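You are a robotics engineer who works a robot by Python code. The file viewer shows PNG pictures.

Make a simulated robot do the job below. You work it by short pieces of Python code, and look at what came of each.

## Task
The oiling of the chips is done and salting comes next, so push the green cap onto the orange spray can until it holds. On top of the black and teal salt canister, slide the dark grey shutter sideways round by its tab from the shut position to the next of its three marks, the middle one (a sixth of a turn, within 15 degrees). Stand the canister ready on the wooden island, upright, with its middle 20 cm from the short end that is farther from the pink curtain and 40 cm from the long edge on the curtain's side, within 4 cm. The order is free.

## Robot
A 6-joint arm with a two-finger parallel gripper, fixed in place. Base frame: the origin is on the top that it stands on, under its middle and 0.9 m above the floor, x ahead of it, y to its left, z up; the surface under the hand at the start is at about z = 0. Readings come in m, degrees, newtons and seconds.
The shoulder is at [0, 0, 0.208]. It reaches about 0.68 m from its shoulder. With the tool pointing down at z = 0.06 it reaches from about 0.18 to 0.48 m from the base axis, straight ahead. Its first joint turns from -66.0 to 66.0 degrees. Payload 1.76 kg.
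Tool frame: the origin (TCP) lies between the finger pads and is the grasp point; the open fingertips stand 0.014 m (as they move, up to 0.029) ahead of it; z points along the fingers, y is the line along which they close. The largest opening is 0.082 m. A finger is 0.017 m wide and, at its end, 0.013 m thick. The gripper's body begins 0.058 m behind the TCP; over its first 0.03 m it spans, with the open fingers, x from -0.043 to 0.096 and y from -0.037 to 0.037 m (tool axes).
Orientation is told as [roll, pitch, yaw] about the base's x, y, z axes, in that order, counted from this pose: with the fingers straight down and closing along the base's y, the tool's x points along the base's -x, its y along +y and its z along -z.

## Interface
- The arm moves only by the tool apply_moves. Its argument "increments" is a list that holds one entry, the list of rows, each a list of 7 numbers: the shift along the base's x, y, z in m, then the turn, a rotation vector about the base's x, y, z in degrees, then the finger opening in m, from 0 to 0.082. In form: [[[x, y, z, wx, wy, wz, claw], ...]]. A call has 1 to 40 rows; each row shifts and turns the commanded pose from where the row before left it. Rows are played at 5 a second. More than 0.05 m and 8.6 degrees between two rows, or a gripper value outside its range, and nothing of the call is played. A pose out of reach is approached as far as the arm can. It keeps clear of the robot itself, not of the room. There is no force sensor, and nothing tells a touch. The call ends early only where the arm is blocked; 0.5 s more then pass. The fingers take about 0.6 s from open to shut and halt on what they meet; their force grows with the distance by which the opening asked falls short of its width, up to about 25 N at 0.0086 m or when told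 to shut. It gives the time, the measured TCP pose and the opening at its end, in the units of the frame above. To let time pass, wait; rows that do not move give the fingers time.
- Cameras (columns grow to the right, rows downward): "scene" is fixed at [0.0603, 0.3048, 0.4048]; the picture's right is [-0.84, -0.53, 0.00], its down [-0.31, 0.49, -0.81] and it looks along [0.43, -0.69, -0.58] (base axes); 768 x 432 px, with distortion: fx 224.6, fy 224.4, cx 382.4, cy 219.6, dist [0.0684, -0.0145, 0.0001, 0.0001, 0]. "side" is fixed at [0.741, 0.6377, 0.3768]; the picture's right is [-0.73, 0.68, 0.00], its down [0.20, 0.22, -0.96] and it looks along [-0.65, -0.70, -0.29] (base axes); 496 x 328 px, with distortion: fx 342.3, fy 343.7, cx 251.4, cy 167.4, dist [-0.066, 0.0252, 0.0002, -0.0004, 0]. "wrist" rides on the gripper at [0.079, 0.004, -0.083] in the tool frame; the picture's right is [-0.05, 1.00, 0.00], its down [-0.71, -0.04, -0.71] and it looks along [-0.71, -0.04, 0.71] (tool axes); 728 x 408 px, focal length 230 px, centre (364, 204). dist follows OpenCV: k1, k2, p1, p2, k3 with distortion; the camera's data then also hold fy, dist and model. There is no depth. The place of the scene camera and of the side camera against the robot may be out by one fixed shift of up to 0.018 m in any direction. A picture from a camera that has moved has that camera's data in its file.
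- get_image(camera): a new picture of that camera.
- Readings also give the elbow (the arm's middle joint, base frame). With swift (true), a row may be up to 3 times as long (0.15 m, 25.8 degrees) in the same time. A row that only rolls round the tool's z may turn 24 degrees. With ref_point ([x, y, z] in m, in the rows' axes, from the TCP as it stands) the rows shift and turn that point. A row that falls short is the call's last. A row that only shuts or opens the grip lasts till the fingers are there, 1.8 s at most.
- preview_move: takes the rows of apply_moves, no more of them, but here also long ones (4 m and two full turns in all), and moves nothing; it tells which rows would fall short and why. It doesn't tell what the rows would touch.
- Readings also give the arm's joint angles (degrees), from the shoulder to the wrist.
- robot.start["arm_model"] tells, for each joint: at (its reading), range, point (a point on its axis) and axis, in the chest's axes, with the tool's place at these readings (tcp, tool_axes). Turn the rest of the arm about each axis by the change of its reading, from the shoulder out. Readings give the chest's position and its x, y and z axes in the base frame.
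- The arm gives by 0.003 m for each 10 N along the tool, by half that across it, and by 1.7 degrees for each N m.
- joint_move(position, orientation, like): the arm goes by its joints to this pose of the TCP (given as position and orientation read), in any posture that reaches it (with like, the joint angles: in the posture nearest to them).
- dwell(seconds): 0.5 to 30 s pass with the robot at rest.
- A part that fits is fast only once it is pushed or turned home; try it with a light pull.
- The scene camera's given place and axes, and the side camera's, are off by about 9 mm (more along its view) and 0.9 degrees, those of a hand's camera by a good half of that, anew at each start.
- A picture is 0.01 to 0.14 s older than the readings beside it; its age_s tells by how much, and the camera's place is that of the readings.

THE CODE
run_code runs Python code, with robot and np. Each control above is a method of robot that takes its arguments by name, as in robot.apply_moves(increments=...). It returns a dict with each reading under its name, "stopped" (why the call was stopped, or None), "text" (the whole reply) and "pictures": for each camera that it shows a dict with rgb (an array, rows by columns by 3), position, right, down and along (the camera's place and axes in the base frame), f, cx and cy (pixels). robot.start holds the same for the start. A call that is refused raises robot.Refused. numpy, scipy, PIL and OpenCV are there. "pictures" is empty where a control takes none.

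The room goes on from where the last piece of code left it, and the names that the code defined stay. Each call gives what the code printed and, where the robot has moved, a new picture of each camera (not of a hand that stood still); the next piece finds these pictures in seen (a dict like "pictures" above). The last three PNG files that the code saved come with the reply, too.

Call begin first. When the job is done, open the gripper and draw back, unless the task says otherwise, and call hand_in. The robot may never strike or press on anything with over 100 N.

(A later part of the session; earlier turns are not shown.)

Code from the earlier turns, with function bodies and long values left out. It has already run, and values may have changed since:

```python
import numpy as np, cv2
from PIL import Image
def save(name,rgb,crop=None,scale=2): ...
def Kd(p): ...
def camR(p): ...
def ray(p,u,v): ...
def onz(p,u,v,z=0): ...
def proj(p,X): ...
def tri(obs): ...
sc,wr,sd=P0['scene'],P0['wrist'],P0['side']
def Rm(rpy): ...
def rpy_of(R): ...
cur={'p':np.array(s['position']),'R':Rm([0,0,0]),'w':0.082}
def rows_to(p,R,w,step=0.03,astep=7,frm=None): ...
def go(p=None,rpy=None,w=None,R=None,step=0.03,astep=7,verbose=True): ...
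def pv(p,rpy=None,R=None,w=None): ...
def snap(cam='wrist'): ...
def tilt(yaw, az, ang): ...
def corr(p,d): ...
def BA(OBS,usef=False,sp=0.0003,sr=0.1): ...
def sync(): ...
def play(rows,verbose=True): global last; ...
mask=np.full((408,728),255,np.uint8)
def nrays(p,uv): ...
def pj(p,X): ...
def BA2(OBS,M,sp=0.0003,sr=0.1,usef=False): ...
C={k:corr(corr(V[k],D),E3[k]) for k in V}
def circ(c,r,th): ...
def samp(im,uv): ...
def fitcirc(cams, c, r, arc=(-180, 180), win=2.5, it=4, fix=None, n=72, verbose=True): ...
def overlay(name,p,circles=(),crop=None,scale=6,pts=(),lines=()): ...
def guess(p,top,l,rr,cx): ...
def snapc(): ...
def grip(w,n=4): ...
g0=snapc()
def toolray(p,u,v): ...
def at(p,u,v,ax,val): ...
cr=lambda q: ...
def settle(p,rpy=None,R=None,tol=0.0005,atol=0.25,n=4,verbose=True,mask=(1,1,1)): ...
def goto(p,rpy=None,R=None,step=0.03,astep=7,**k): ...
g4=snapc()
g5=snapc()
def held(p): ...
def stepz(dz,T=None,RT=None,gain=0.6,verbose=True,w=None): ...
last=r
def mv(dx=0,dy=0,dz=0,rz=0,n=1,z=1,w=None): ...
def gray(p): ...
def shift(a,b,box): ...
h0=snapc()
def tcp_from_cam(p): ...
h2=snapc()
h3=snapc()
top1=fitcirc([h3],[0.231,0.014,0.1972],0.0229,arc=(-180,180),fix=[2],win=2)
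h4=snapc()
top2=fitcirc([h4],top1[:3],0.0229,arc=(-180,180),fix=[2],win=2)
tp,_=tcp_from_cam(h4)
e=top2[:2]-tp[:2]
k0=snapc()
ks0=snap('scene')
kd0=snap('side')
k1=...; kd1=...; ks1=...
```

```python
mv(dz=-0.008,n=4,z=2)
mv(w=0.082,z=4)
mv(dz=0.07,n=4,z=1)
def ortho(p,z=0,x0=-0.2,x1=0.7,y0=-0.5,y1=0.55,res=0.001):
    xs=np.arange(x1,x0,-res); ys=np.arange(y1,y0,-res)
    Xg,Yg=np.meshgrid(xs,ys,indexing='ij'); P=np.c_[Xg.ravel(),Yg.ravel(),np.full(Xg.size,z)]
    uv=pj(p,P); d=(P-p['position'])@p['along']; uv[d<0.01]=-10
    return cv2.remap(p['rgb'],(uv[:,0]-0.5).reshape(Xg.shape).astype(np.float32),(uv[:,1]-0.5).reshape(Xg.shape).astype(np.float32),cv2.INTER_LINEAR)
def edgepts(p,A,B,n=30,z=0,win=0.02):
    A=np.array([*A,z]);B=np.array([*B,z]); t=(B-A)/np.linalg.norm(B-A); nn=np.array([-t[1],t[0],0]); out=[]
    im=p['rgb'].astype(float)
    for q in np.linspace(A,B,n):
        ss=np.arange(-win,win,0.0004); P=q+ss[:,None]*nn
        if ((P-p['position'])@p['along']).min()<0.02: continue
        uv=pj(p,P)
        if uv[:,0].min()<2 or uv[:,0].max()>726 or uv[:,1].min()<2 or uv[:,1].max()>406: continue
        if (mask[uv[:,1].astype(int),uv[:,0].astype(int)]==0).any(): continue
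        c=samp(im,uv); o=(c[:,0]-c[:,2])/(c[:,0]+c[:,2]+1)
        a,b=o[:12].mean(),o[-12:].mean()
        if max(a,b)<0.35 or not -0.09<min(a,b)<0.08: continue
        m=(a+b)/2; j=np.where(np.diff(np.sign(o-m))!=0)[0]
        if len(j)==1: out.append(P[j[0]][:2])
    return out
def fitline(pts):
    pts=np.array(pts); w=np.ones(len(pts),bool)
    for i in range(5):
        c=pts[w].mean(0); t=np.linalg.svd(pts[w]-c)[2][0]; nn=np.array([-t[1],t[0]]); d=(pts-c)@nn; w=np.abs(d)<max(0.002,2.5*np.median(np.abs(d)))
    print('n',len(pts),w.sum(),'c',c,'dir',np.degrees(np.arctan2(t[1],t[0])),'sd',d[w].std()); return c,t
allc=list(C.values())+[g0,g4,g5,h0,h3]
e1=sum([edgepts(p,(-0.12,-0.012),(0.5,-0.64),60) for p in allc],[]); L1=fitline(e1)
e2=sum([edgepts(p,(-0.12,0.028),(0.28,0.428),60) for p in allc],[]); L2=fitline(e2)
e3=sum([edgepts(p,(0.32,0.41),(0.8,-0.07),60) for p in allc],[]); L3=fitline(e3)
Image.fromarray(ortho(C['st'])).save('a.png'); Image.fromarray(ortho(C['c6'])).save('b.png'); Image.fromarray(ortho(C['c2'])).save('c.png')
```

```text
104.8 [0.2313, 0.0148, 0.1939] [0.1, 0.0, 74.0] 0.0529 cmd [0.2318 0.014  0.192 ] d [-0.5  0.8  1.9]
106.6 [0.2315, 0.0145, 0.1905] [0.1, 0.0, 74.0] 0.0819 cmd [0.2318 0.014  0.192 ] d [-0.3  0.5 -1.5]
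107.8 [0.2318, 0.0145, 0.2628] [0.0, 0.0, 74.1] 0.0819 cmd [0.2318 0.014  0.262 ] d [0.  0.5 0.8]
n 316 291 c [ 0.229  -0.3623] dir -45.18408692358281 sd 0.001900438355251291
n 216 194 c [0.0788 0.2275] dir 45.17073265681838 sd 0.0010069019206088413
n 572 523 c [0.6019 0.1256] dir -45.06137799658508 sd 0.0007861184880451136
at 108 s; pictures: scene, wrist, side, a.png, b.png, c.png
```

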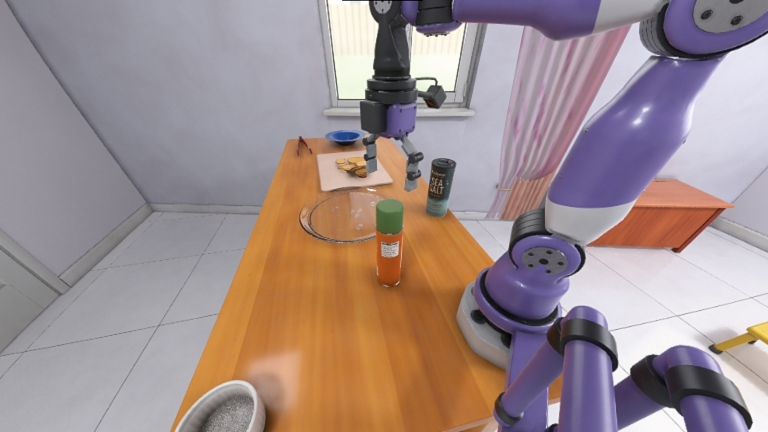

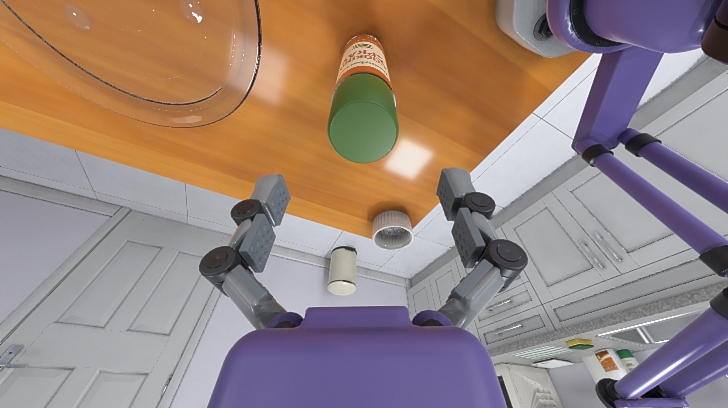

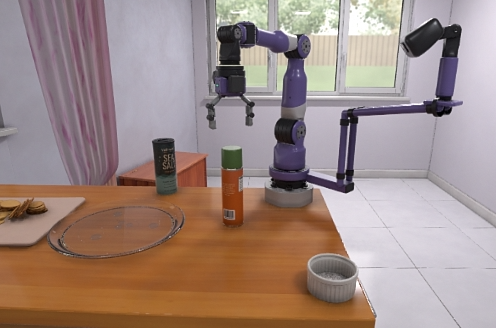

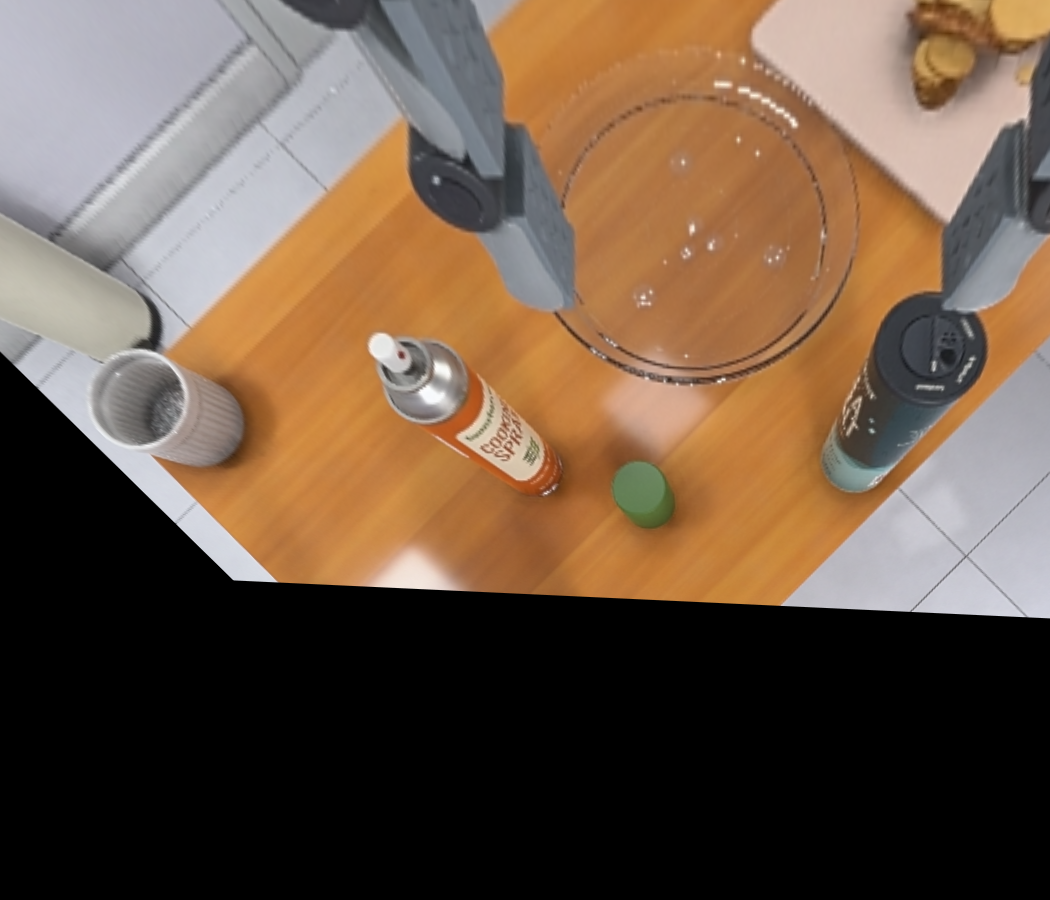

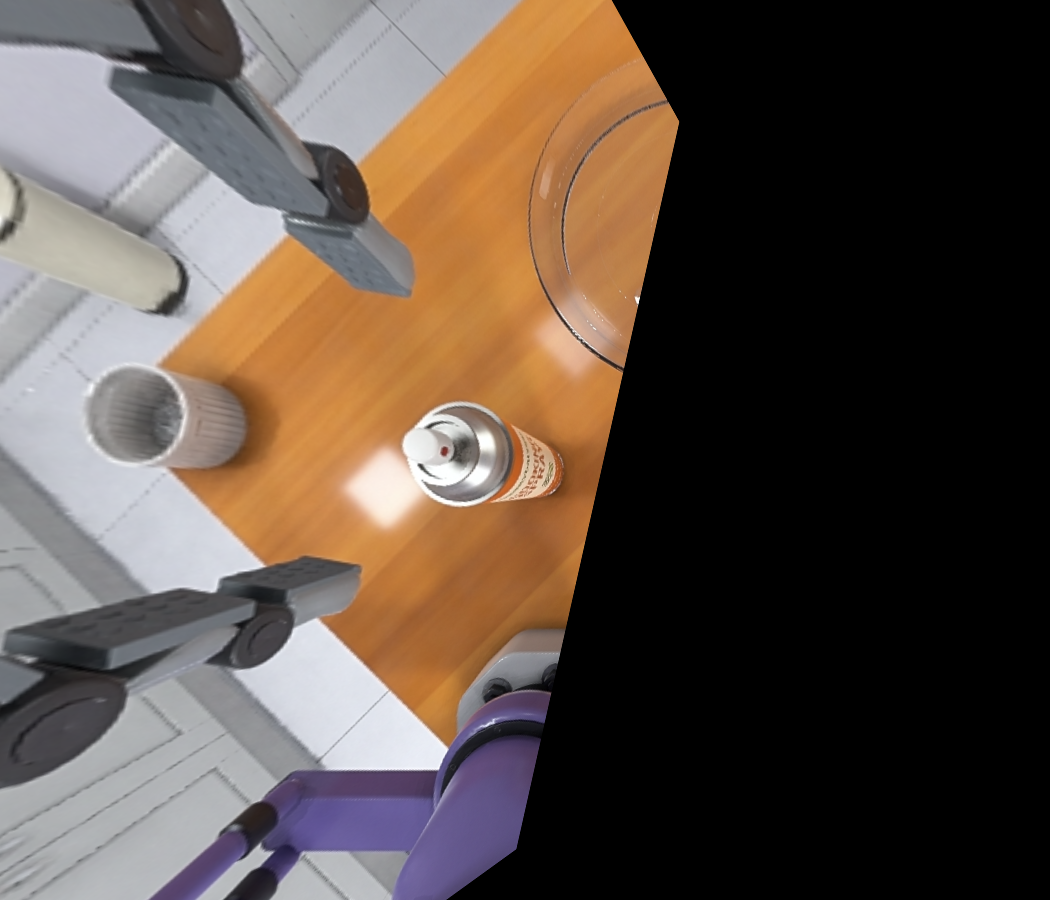

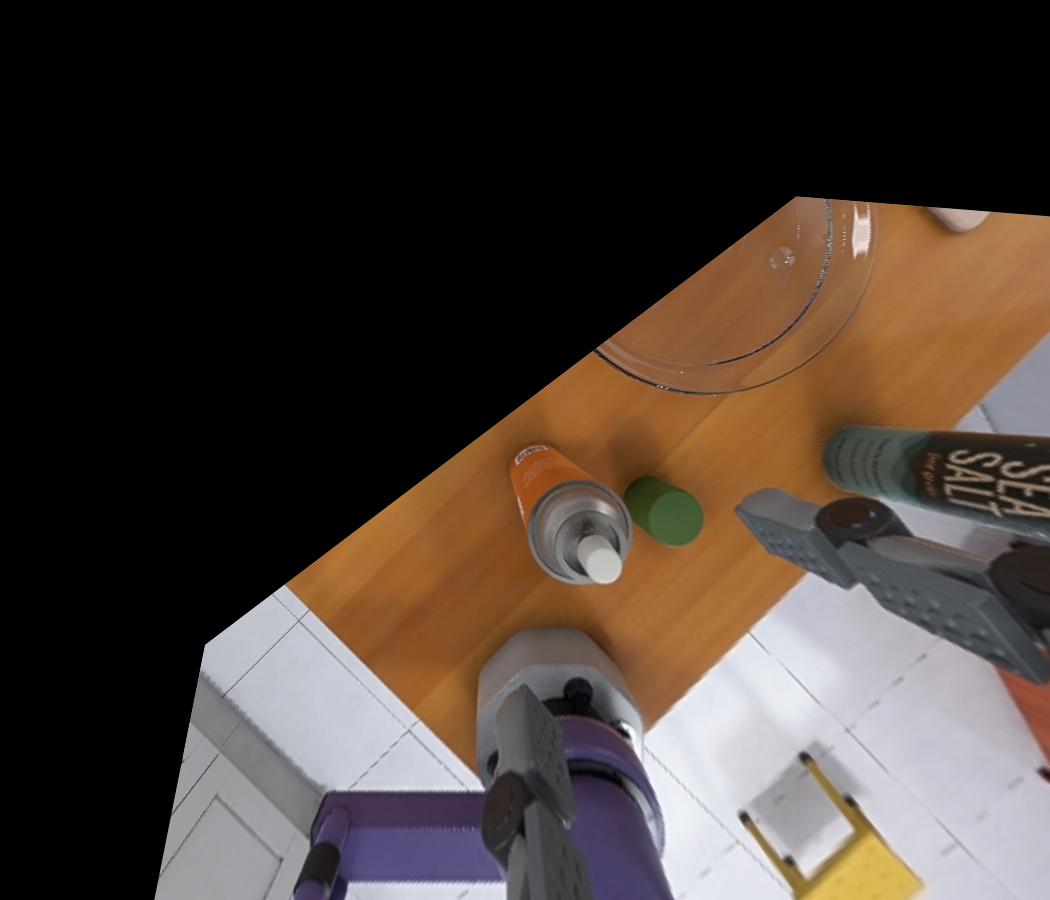

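```python
uvw=lambda X:(0.7071*(X[0]-X[1]),0.7071*(X[0]+X[1]))
Xc,er=tri([(sc,497,188),(C['s9'],220,157),(C['m0'],73,184),(C['s3'],588,216)]); print('curtain hook',Xc,er,'u,v',uvw(Xc))
n1=np.array([-L1[1][1],L1[1][0]]); n1*=np.sign(n1[0]); n2=np.array([-L2[1][1],L2[1][0]]); n2*=np.sign(n2[0])
TG=np.linalg.solve([n1,n2],[n1@L1[0]+0.4,n2@L2[0]+0.2]); print('target',TG)
sv=[C['s%d'%i] for i in range(10)]
outer=fitcirc(sv,[0.2405,-0.305,0.168],0.032,arc=(100,260),win=3)
disc=fitcirc(sv,[0.2405,-0.305,0.1685],0.0175,win=2)
overlay('a.png',C['s7'],[outer,disc]); overlay('b.png',C['s9'],[outer,disc])
go([0.27,-0.12,0.27],[0,0,20])
go([outer[0],outer[1],0.225],[0,0,-10]); mv(z=1)
q0=snapc(); o2=fitcirc([q0],outer[:3],outer[3],arc=(100,260),fix=[2,3]); tp,_=tcp_from_cam(q0); print(tp,o2[:2]-tp[:2])
```

```text
curtain hook [ 0.171  -1.7986 -0.5596] [0.0039, 0.0068, 0.0061, 0.0036] u,v (np.float64(1.392702185104757), np.float64(-1.1508181992278887))
target [0.2838 0.1501]
circle [ 0.2417 -0.3045  0.1677  0.0338] n 693 med 0.2
circle [ 0.2415 -0.3046  0.1683  0.0184] n 707 med 0.2
t 109.8 pos [0.2662, -0.1187, 0.2695] ori [0.2, 0.0, 19.9] w 0.0819 err [-0.0038  0.0013 -0.0005] J [22.3, 4.9, 0.0, 84.3, 9.5, 90.9, -51.7]
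t 111.6 pos [0.2417, -0.303, 0.225] ori [0.3, 0.1, -10.3] w 0.0819 err [0.     0.0015 0.    ] J [50.7, 31.0, 0.0, 58.7, 6.4, 90.5, -46.9]
112.0 [0.2434, -0.3033, 0.2245] [-0.1, 0.0, -10.2] 0.0819 cmd [ 0.2417 -0.3045  0.225 ] d [ 1.7  1.2 -0.5]
circle [ 0.2422 -0.3047  0.1677  0.0338] n 64 med 0.1
[ 0.2427 -0.3039  0.2248] [-0.0006 -0.0008]
at 112 s; pictures: scene, wrist, side, a.png, b.png
```

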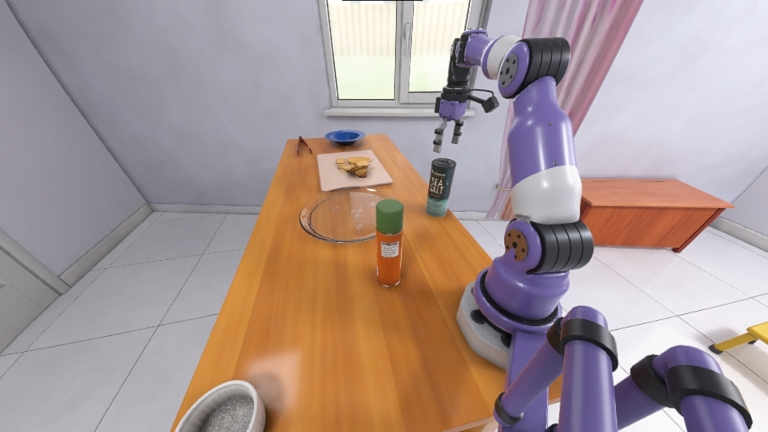

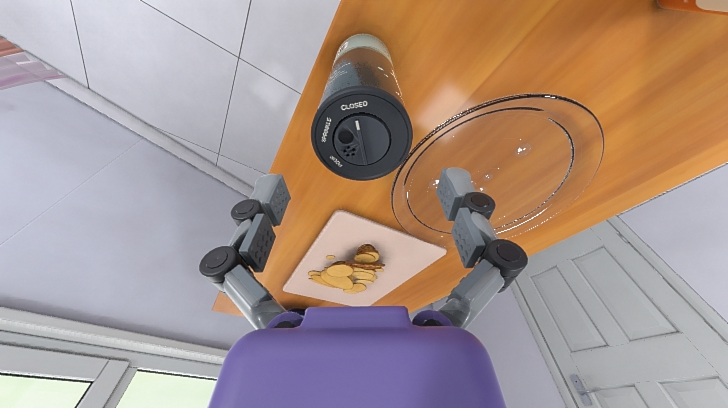

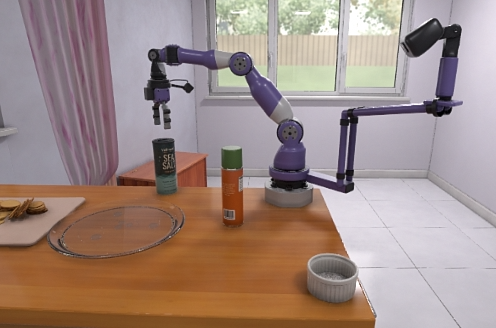

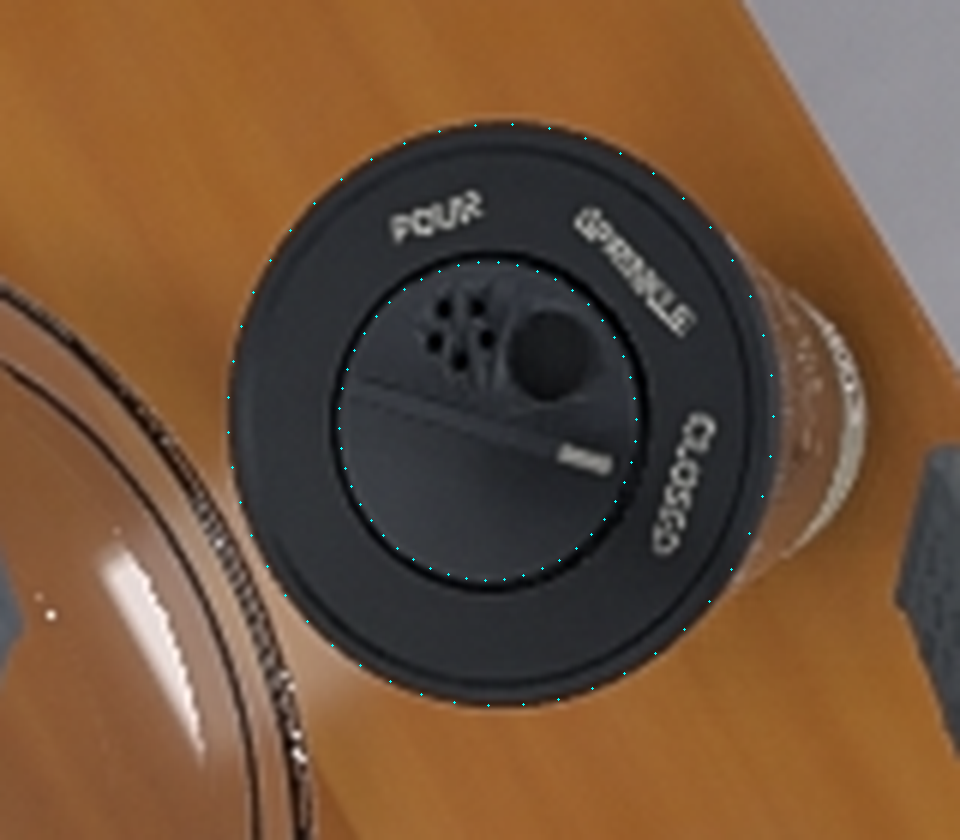

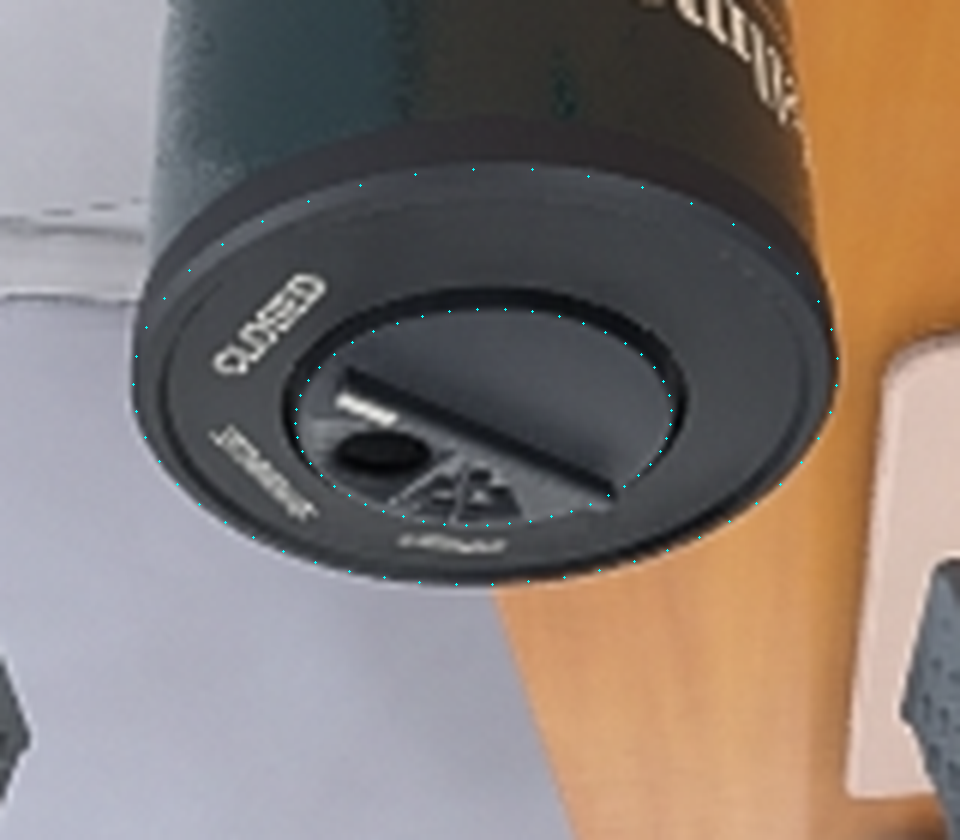

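```python
mv(-0.0003,-0.0005,-0.035,n=3,z=1)
q1=snapc(); o2=fitcirc([q1],outer[:3],outer[3],arc=(100,260),fix=[2,3]); tp,_=tcp_from_cam(q1); e=o2[:2]-tp[:2]; print(tp,e)
e=np.clip(e,-0.002,0.002)*0.6
mv(e[0],e[1],-0.034,n=4,z=2)
q2=snapc(); o2=fitcirc([q2],outer[:3],outer[3],arc=(100,260),fix=[2,3]); tp,_=tcp_from_cam(q2); e=o2[:2]-tp[:2]; print(tp,e)
mv(w=0.073,z=2); mv(w=0.0,z=3)
q3=snapc(); ZG=cur['p'][2]
save('a.png',q3['rgb'],(244,40,484,300),4)
```

```text
113.2 [0.242, -0.3034, 0.1909] [-0.1, 0.0, -10.2] 0.0819 cmd [ 0.2414 -0.305   0.19  ] d [0.6 1.6 0.9]
circle [ 0.2425 -0.3049  0.1677  0.0338] n 69 med 0.1
[ 0.2425 -0.3053  0.1909] [-0.      0.0004]
114.4 [0.2418, -0.3034, 0.1571] [-0.1, 0.0, -10.2] 0.0819 cmd [ 0.2414 -0.3048  0.156 ] d [0.4 1.4 1.1]
circle [ 0.2405 -0.3039  0.1677  0.0338] n 72 med 0.22
[ 0.2421 -0.3043  0.1561] [-0.0016  0.0004]
115.6 [0.2418, -0.3035, 0.1571] [-0.1, 0.0, -10.2] 0.0732 cmd [ 0.2414 -0.3048  0.156 ] d [0.4 1.3 1.1]
117.0 [0.241, -0.3045, 0.1574] [-0.2, 0.0, -10.2] 0.0665 cmd [ 0.2414 -0.3048  0.156 ] d [-0.4  0.3  1.4]
at 117 s; pictures: scene, wrist, side, a.png
```

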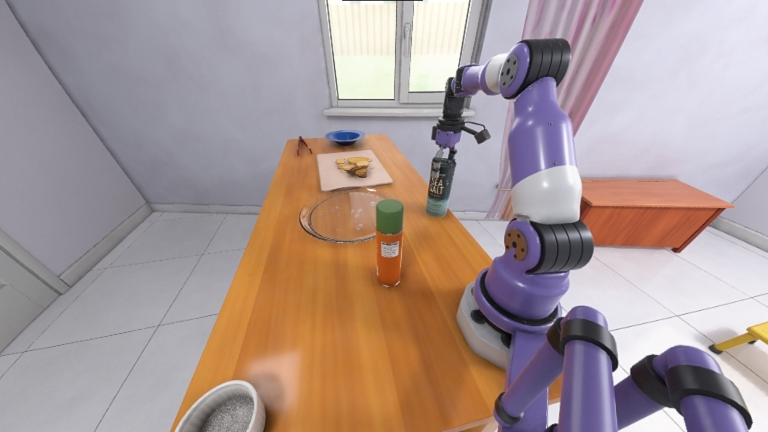

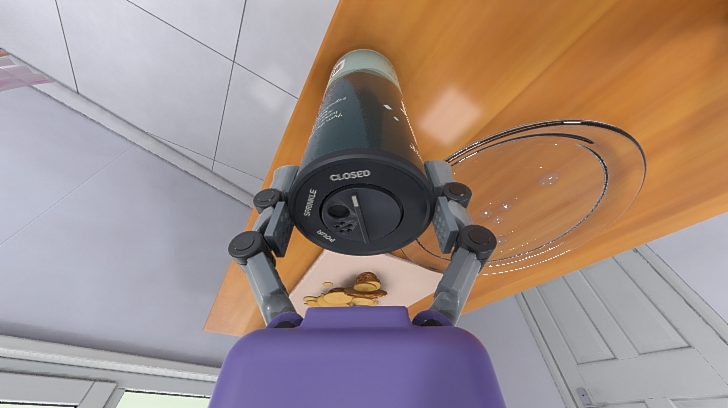

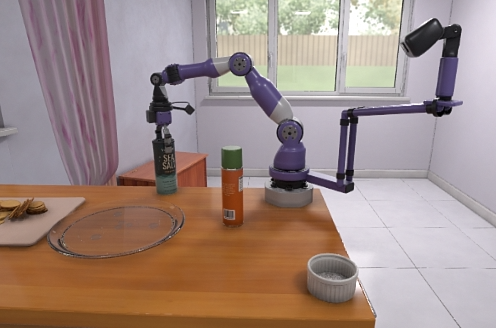

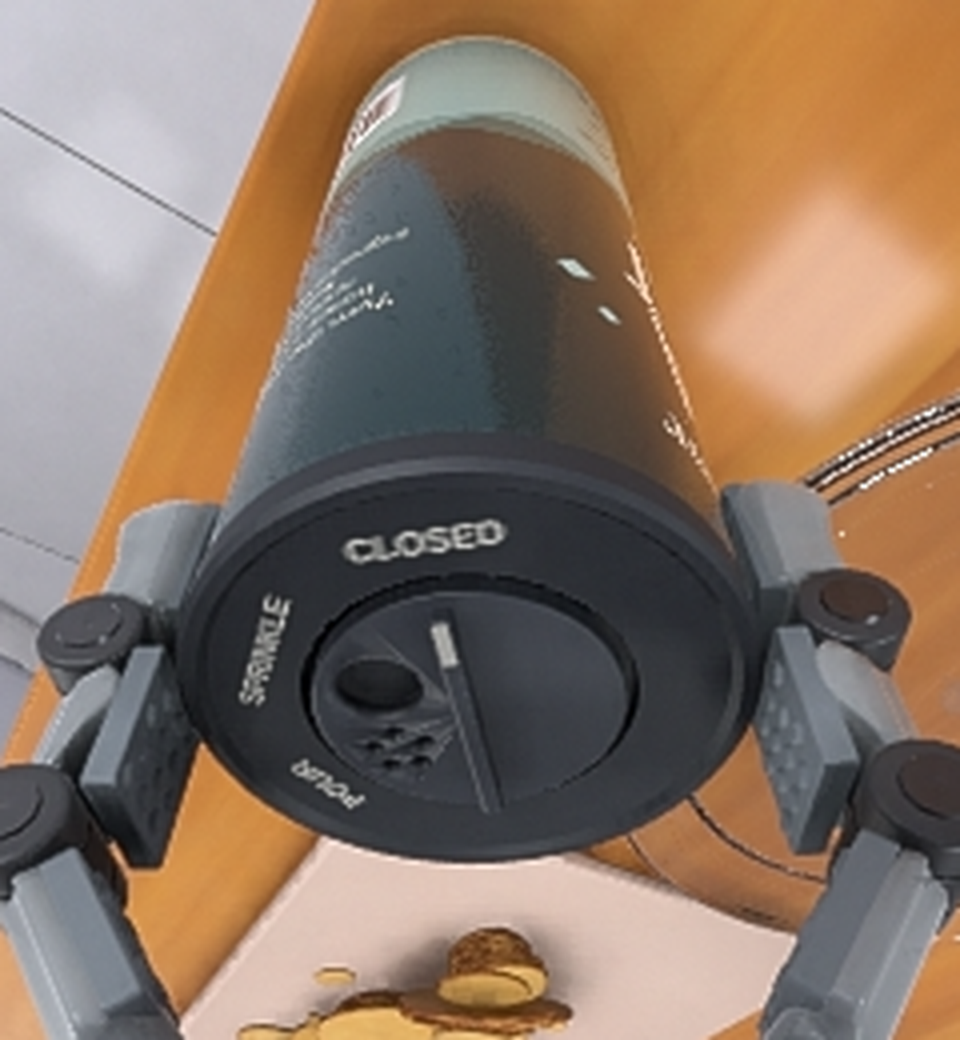

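```python
mv(dz=0.015,n=3,z=3); q4=snapc(); print('slip',shift(q3,q4,(326,165,376,185)))
robot.dwell(seconds=1.5); q5=snapc(); print('slip',shift(q3,q5,(326,165,376,185)), 'base',shift(q3,q5,(328,46,400,80)))
path=[[0.2414,-0.3048,0.215],[0.32,-0.2,0.215],[0.365,-0.08,0.215],[0.368,0.04,0.215],[0.33,0.12,0.215],[TG[0],TG[1],0.215]]
rows=[];f=dict(cur)
for p_ in path:
    rows+=rows_to(p_,cur['R'],0.0,0.015,frm=f); f={'p':np.array(p_),'R':cur['R']}
print(len(rows))
rr=[];f=dict(cur)
for p_ in path:
    rr+=rows_to(p_,cur['R'],0.0,0.04,frm=f); f={'p':np.array(p_),'R':cur['R']}
print(robot.preview_move(increments=[[[float(x) for x in r] for r in rr]])['text'])
```

```text
118.3 [0.242, -0.3054, 0.1704] [-0.2, 0.0, -10.2] 0.0665 cmd [ 0.2414 -0.3048  0.171 ] d [ 0.6 -0.6 -0.6]
slip (np.float64(0.0), np.float64(0.0))
slip (np.float64(0.0), np.float64(0.0)) base (np.float64(0.0), np.float64(-0.2))
40
every row is in reach
at 120 s; pictures: scene, wrist, side
```

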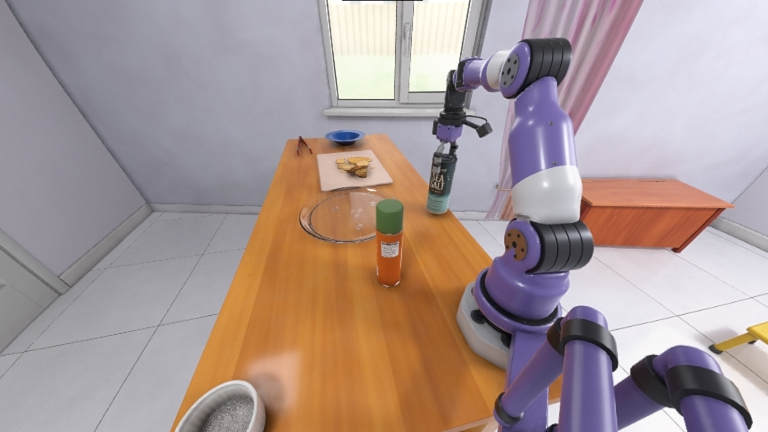

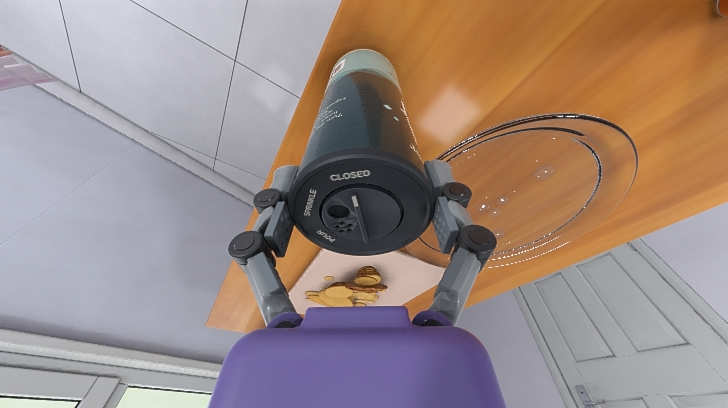

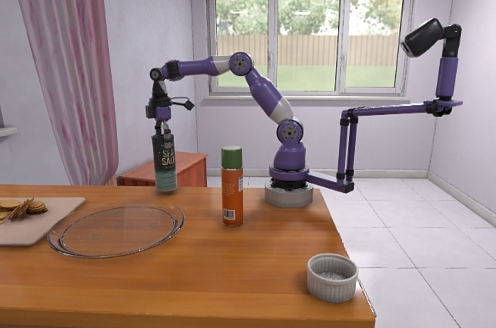

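```python
play(rows); mv(z=2)
q6=snapc(); print('slip',shift(q3,q6,(326,165,376,185)),'base',shift(q3,q6,(328,46,400,80)))
overlay('a.png',q6,[[TG[0],TG[1],0,0.034]],crop=(200,0,528,260),scale=3)
```

```text
t 128.3 pos [0.2839, 0.1484, 0.2133] ori [-0.2, 0.0, -10.1] w 0.0665 err [ 0.0001 -0.0017 -0.0017] J [-27.7, 11.8, 0.0, 88.6, 0.6, 79.6, 37.2]
129.0 [0.2839, 0.1485, 0.213] [-0.2, 0.0, -10.2] 0.0665 cmd [0.2838 0.1501 0.215 ] d [ 0.1 -1.6 -2. ]
slip (np.float64(0.0), np.float64(0.0)) base (np.float64(0.2), np.float64(-0.2))
at 129 s; pictures: scene, wrist, side, a.png
```

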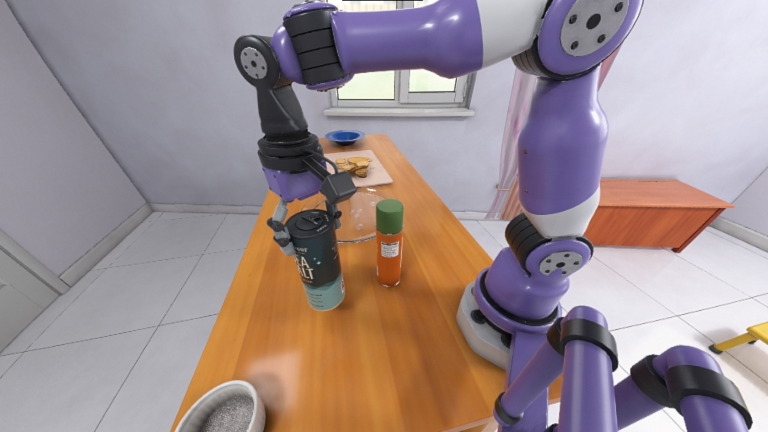

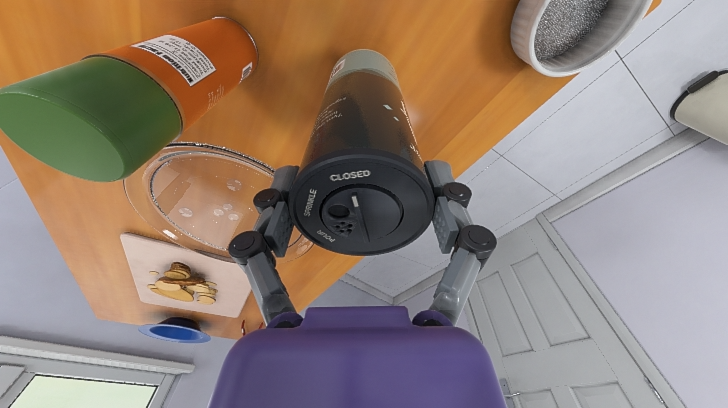

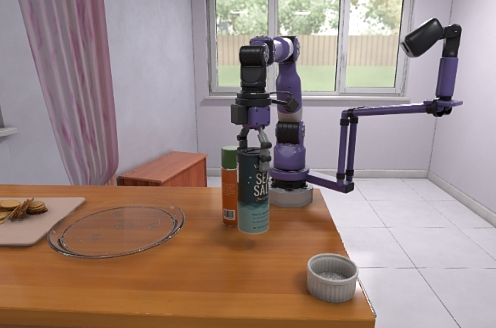

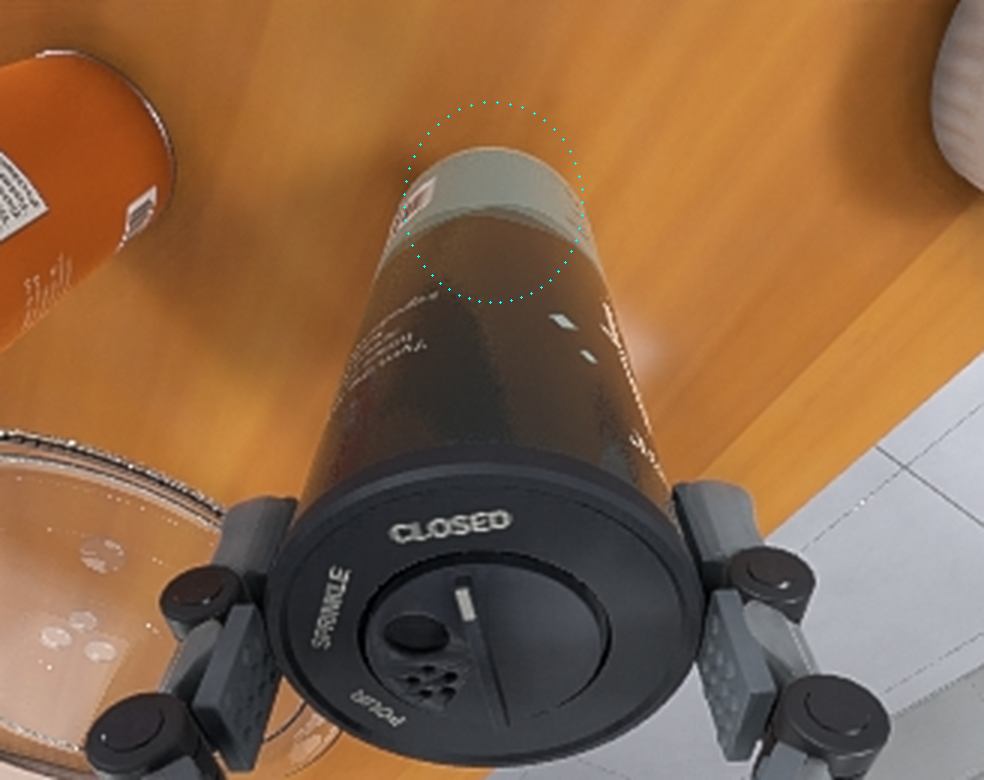

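```python
mv(0.0005,0.0005,-0.048,n=5,z=1)
for i in range(4): mv(dz=-0.003,z=2)
mv(w=0.069,z=2); mv(w=0.082,z=3)
mv(dz=0.05,n=4,z=2)
W=[snapc()]
go([TG[0],TG[1],0.205],[0,0,60]); mv(z=2); W.append(snapc())
go([TG[0],TG[1],0.205],[0,0,130]); mv(z=2); W.append(snapc())
go([TG[0],TG[1],0.205],[0,0,0]); mv(z=2); W.append(snapc())
outer2=fitcirc(W,[TG[0],TG[1],0.1677],0.0338,arc=(100,260),win=4)
disc2=fitcirc(W,[*outer2[:2],0.1683],0.0184,win=1.5)
overlay('a.png',W[2],[outer2,disc2]); overlay('b.png',W[3],[outer2,disc2])
```

```text
130.4 [0.2843, 0.1493, 0.1643] [-0.2, 0.0, -10.2] 0.0665 cmd [0.2843 0.1506 0.167 ] d [-0.  -1.3 -2.7]
131.1 [0.2838, 0.1479, 0.1617] [-0.2, 0.0, -10.2] 0.0665 cmd [0.2843 0.1506 0.164 ] d [-0.5 -2.7 -2.3]
131.8 [0.2842, 0.1495, 0.1607] [-0.2, 0.0, -10.2] 0.0665 cmd [0.2843 0.1506 0.161 ] d [-0.1 -1.1 -0.3]
132.5 [0.2837, 0.1494, 0.1574] [-0.2, 0.0, -10.2] 0.0665 cmd [0.2843 0.1506 0.158 ] d [-0.6 -1.2 -0.6]
133.3 [0.2859, 0.1503, 0.1586] [-0.3, 0.1, -10.1] 0.0665 cmd [0.2843 0.1506 0.155 ] d [ 1.6 -0.3  3.6]
134.5 [0.2854, 0.1486, 0.1549] [-0.2, 0.2, -10.1] 0.0687 cmd [0.2843 0.1506 0.155 ] d [ 1.1 -2.  -0.1]
135.9 [0.2854, 0.1486, 0.1548] [-0.2, 0.2, -10.1] 0.0818 cmd [0.2843 0.1506 0.155 ] d [ 1.1 -2.  -0.2]
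137.2 [0.2852, 0.1499, 0.2067] [-0.2, 0.2, -10.1] 0.0818 cmd [0.2843 0.1506 0.205 ] d [ 0.9 -0.7  1.7]
t 139.6 pos [0.2847, 0.1498, 0.2049] ori [0.1, 0.2, 59.9] w 0.0818 err [ 0.0009 -0.0003 -0.0001] J [-27.7, 12.2, 0.0, 89.9, -0.2, 78.0, -32.0]
140.2 [0.2847, 0.1499, 0.2048] [0.1, 0.2, 59.7] 0.0818 cmd [0.2838 0.1501 0.205 ] d [ 0.9 -0.2 -0.2]
t 142.6 pos [0.2845, 0.1486, 0.2049] ori [-0.1, 0.0, 129.8] w 0.0818 err [ 0.0007 -0.0015 -0.0001] J [-27.6, 11.9, 0.0, 90.4, 0.0, 77.6, -102.2]
143.2 [0.2845, 0.1486, 0.2049] [-0.1, 0.0, 129.8] 0.0818 cmd [0.2838 0.1501 0.205 ] d [ 0.7 -1.5 -0.1]
t 147.4 pos [0.2831, 0.149, 0.2044] ori [0.1, 0.0, -0.3] w 0.0818 err [-0.0007 -0.0011 -0.0006] J [-27.6, 11.7, 0.0, 90.9, -0.4, 77.4, 28.2]
148.1 [0.2831, 0.1489, 0.2044] [0.0, -0.2, -0.1] 0.0818 cmd [0.2838 0.1501 0.205 ] d [-0.7 -1.2 -0.6]
circle [0.2849 0.149  0.1677 0.0338] n 248 med 0.21
circle [0.2848 0.149  0.1685 0.0183] n 254 med 0.21
at 148 s; pictures: scene, wrist, side, a.png, b.png
```

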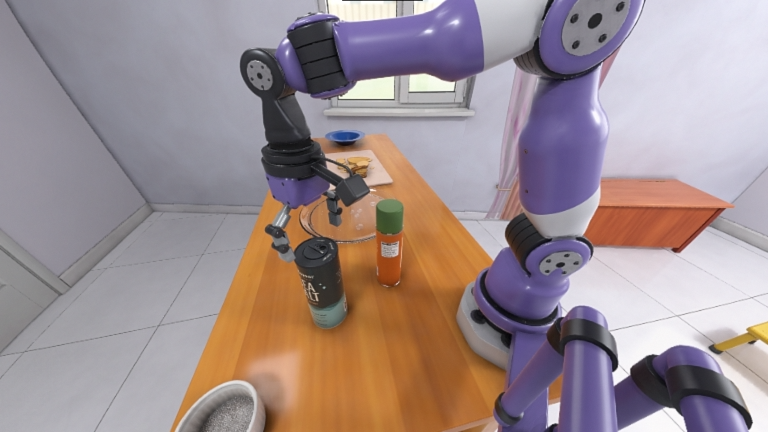

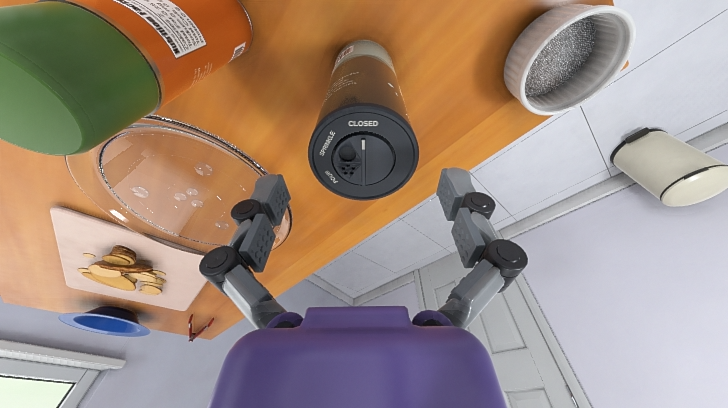

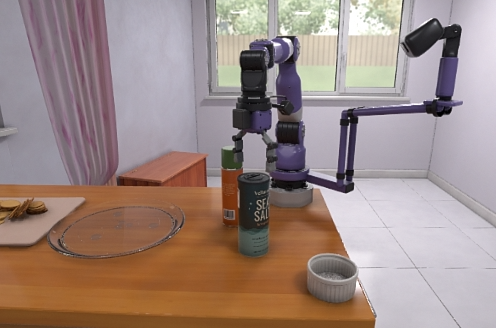

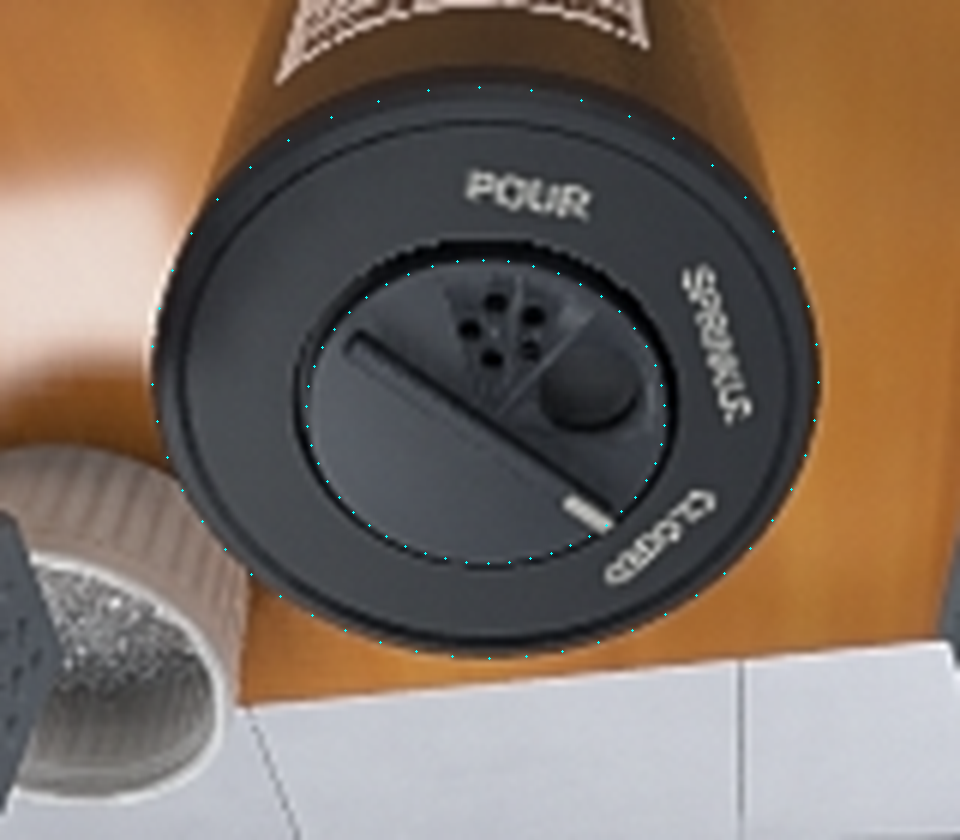

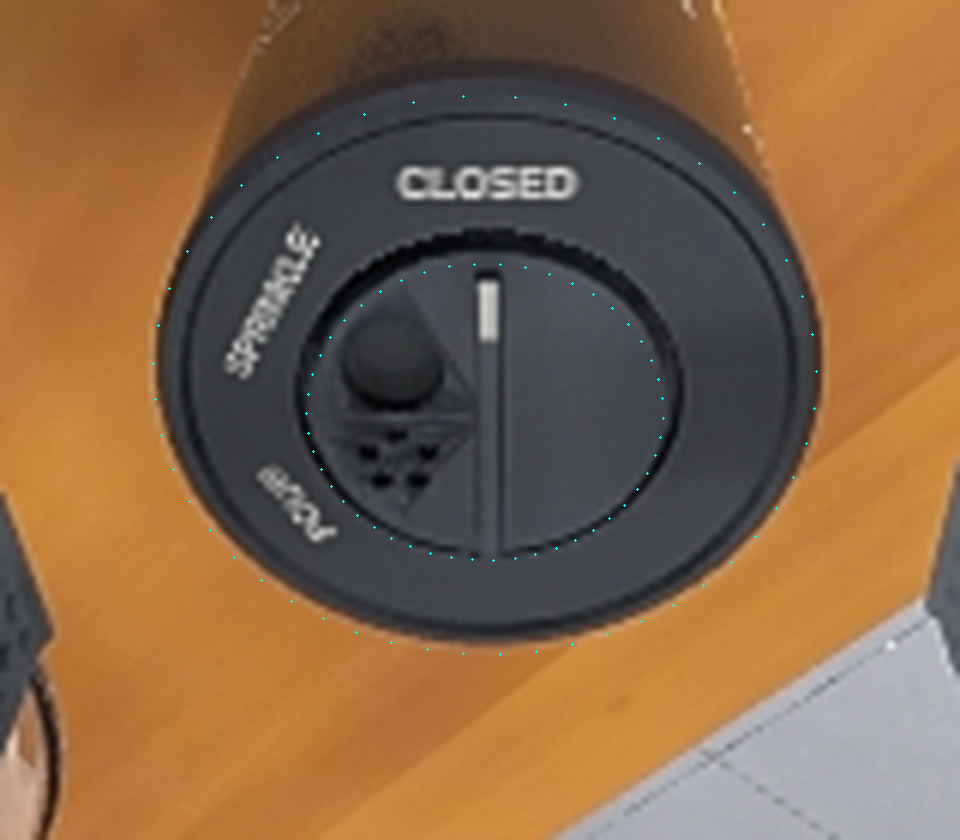

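```python
def topview(p,c,z,half=0.04,res=0.0002):
    g=np.arange(-half,half,res); Xg,Yg=np.meshgrid(c[0]+g,c[1]-g)
    uv=pj(p,np.c_[Xg.ravel(),Yg.ravel(),np.full(Xg.size,z)])
    return cv2.remap(p['rgb'],(uv[:,0]-0.5).reshape(Xg.shape).astype(np.float32),(uv[:,1]-0.5).reshape(Xg.shape).astype(np.float32),cv2.INTER_CUBIC)
def lid(p,c0,verbose=True):
    o=fitcirc([p],[c0[0],c0[1],0.1677],0.0338,arc=(100,260),win=4,fix=[2,3],verbose=False)
    g=np.arange(-0.04,0.04,0.0002); Xg,Yg=np.meshgrid(g,-g); rr=np.hypot(Xg,Yg); an=np.degrees(np.arctan2(Yg,Xg))%360
    t=topview(p,o,0.1715).astype(float).mean(2); m=(rr>0.008)&(rr<0.0178); thr=(t[m].max()+np.median(t[m]))/2; w=m&(t>thr)
    wx,wy=Xg[w].mean(),Yg[w].mean()
    t=topview(p,o,0.1673).astype(float).mean(2); m=(rr>0.021)&(rr<0.028); thr=np.median(t[m])+45; w2=m&(t>thr)
    a=np.sort(an[w2]); sp=np.split(a,np.where(np.diff(a)>7)[0]+1); marks=[round((np.percentile(q,1)+np.percentile(q,99))/2,1) for q in sp if len(q)>60]
    ang=np.degrees(np.arctan2(wy,wx))%360
    if verbose: print('centre',o[:2],'pointer',round(ang,1),'r',round(np.hypot(wx,wy),4),'marks',marks)
    return o,ang,marks
for p in W: lid(p,outer2)
Image.fromarray(np.hstack([topview(p,outer2,0.1715) for p in W])).save('b.png')
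go([0.2849,0.1492,0.207],[0,0,-2.5]); mv(w=0.010,z=4)
u0=snapc()
save('a.png',u0['rgb'],(294,90,434,230),7)
```

```text
centre [0.2853 0.1492] pointer 177.4 r 0.014 marks [np.float64(177.5), np.float64(237.3), np.float64(297.6)]
centre [0.2848 0.149 ] pointer 176.5 r 0.0139 marks [np.float64(177.0), np.float64(237.6), np.float64(298.3)]
centre [0.2849 0.1491] pointer 177.1 r 0.0141 marks [np.float64(177.6), np.float64(237.1), np.float64(297.6)]
centre [0.2832 0.1496] pointer 177.4 r 0.0134 marks [np.float64(177.5), np.float64(238.5), np.float64(298.8)]
t 148.6 pos [0.2848, 0.1479, 0.2069] ori [0.1, 0.0, -2.2] w 0.0818 err [-0.0001 -0.0013 -0.0001] J [-27.2, 11.8, 0.0, 90.2, -0.5, 77.9, 30.0]
150.6 [0.2846, 0.1481, 0.2068] [0.1, -0.1, -2.2] 0.0089 cmd [0.2849 0.1492 0.207 ] d [-0.3 -1.1 -0.2]
at 151 s; pictures: scene, wrist, side, b.png, a.png
```

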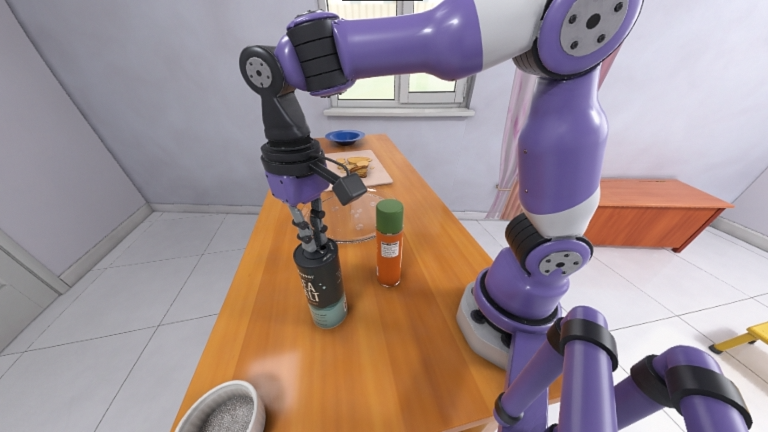

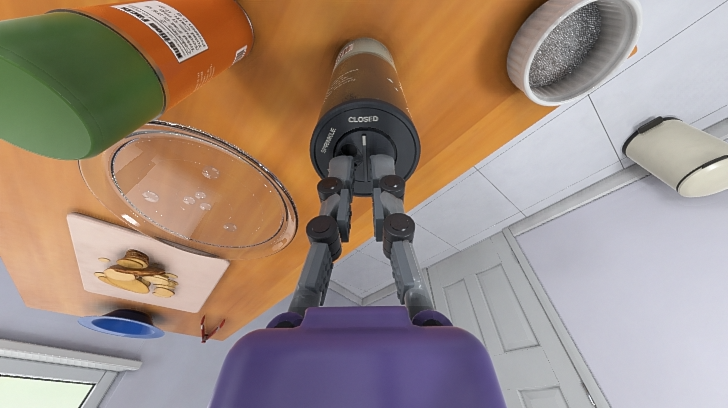

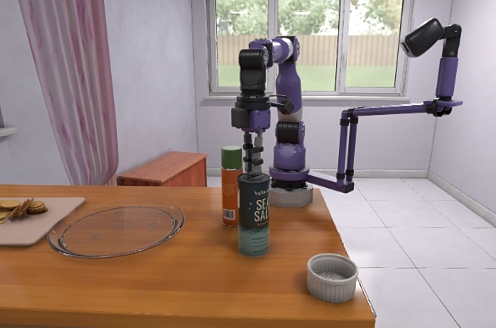

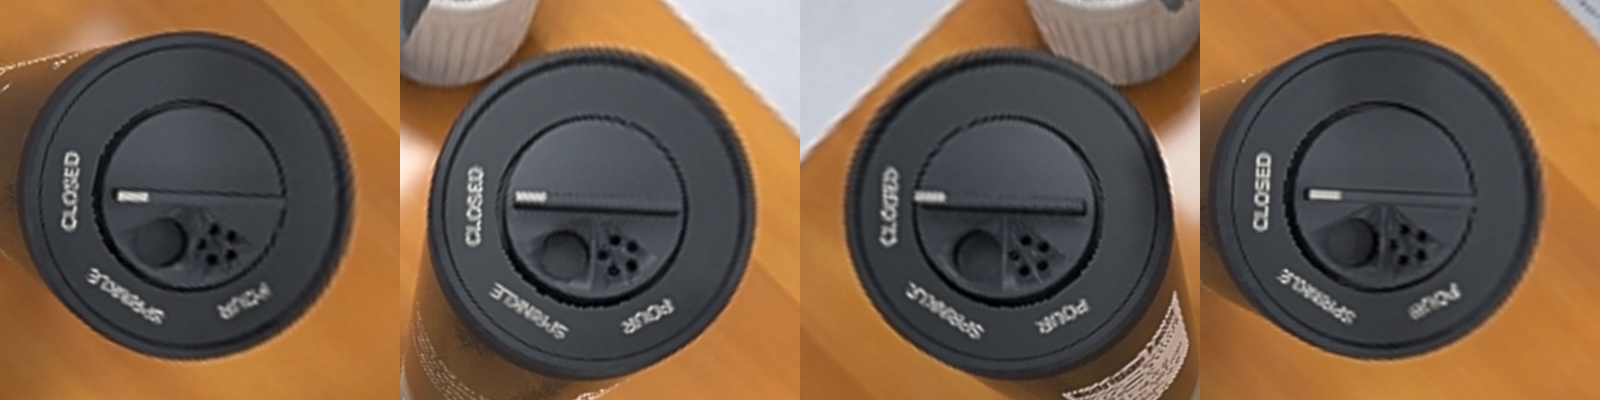

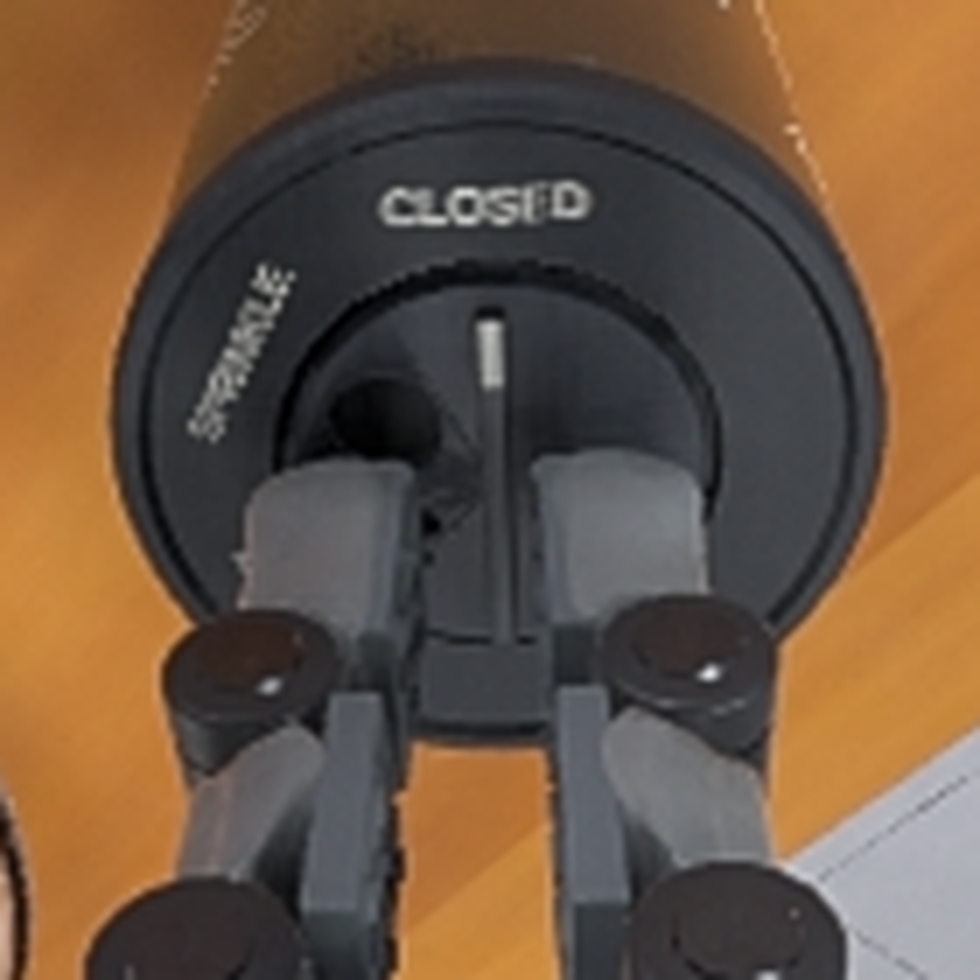

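```python
def ribtool(p):
    # white pointer's centre in the tool frame, from the picture alone
    tp,Rt=tcp_from_cam(p); 
    im=p['rgb'].astype(float).mean(2); u,v=pj(p,[[outer2[0]-0.014*np.cos(np.radians(last['orientation'][2])),outer2[1]-0.014*np.sin(np.radians(last['orientation'][2])),0.1715]])[0].astype(int)
    b=im[v-9:v+9,u-9:u+9]; w=np.clip(b-(b.max()+np.median(b))/2,0,None); yy,xx=np.mgrid[v-9:v+9,u-9:u+9]
    uu,vv=(w*xx).sum()/w.sum()+0.5,(w*yy).sum()/w.sum()+0.5
    X=onz(p,uu,vv,0.1715); print('  white px',round(uu,1),round(vv,1),'tool',Rt.T@(X-tp),'tcp',tp)
ribtool(u0)
mv(0.0001,0.0016,-0.005,z=2); u1=snapc(); ribtool(u1)
mv(dz=-0.003,z=2); u1=snapc(); ribtool(u1)
save('a.png',u1['rgb'],(294,90,434,230),7)
```

```text
white px 364.1 140.4 tool [0.0148 0.0014 0.034 ] tcp [0.2836 0.1486 0.2055]
151.3 [0.2861, 0.1494, 0.2012] [0.1, -0.1, -2.2] 0.0089 cmd [0.285  0.1508 0.202 ] d [ 1.1 -1.4 -0.8]
  white px 361.7 143.7 tool [0.0151 0.0001 0.0301] tcp [0.285  0.1492 0.2016]
152.0 [0.2857, 0.1489, 0.1986] [0.1, 0.0, -2.2] 0.0089 cmd [0.285  0.1508 0.199 ] d [ 0.7 -1.9 -0.4]
  white px 361.9 146.8 tool [0.0149 0.0002 0.0272] tcp [0.2851 0.1491 0.1987]
at 152 s; pictures: scene, wrist, side, a.png
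```

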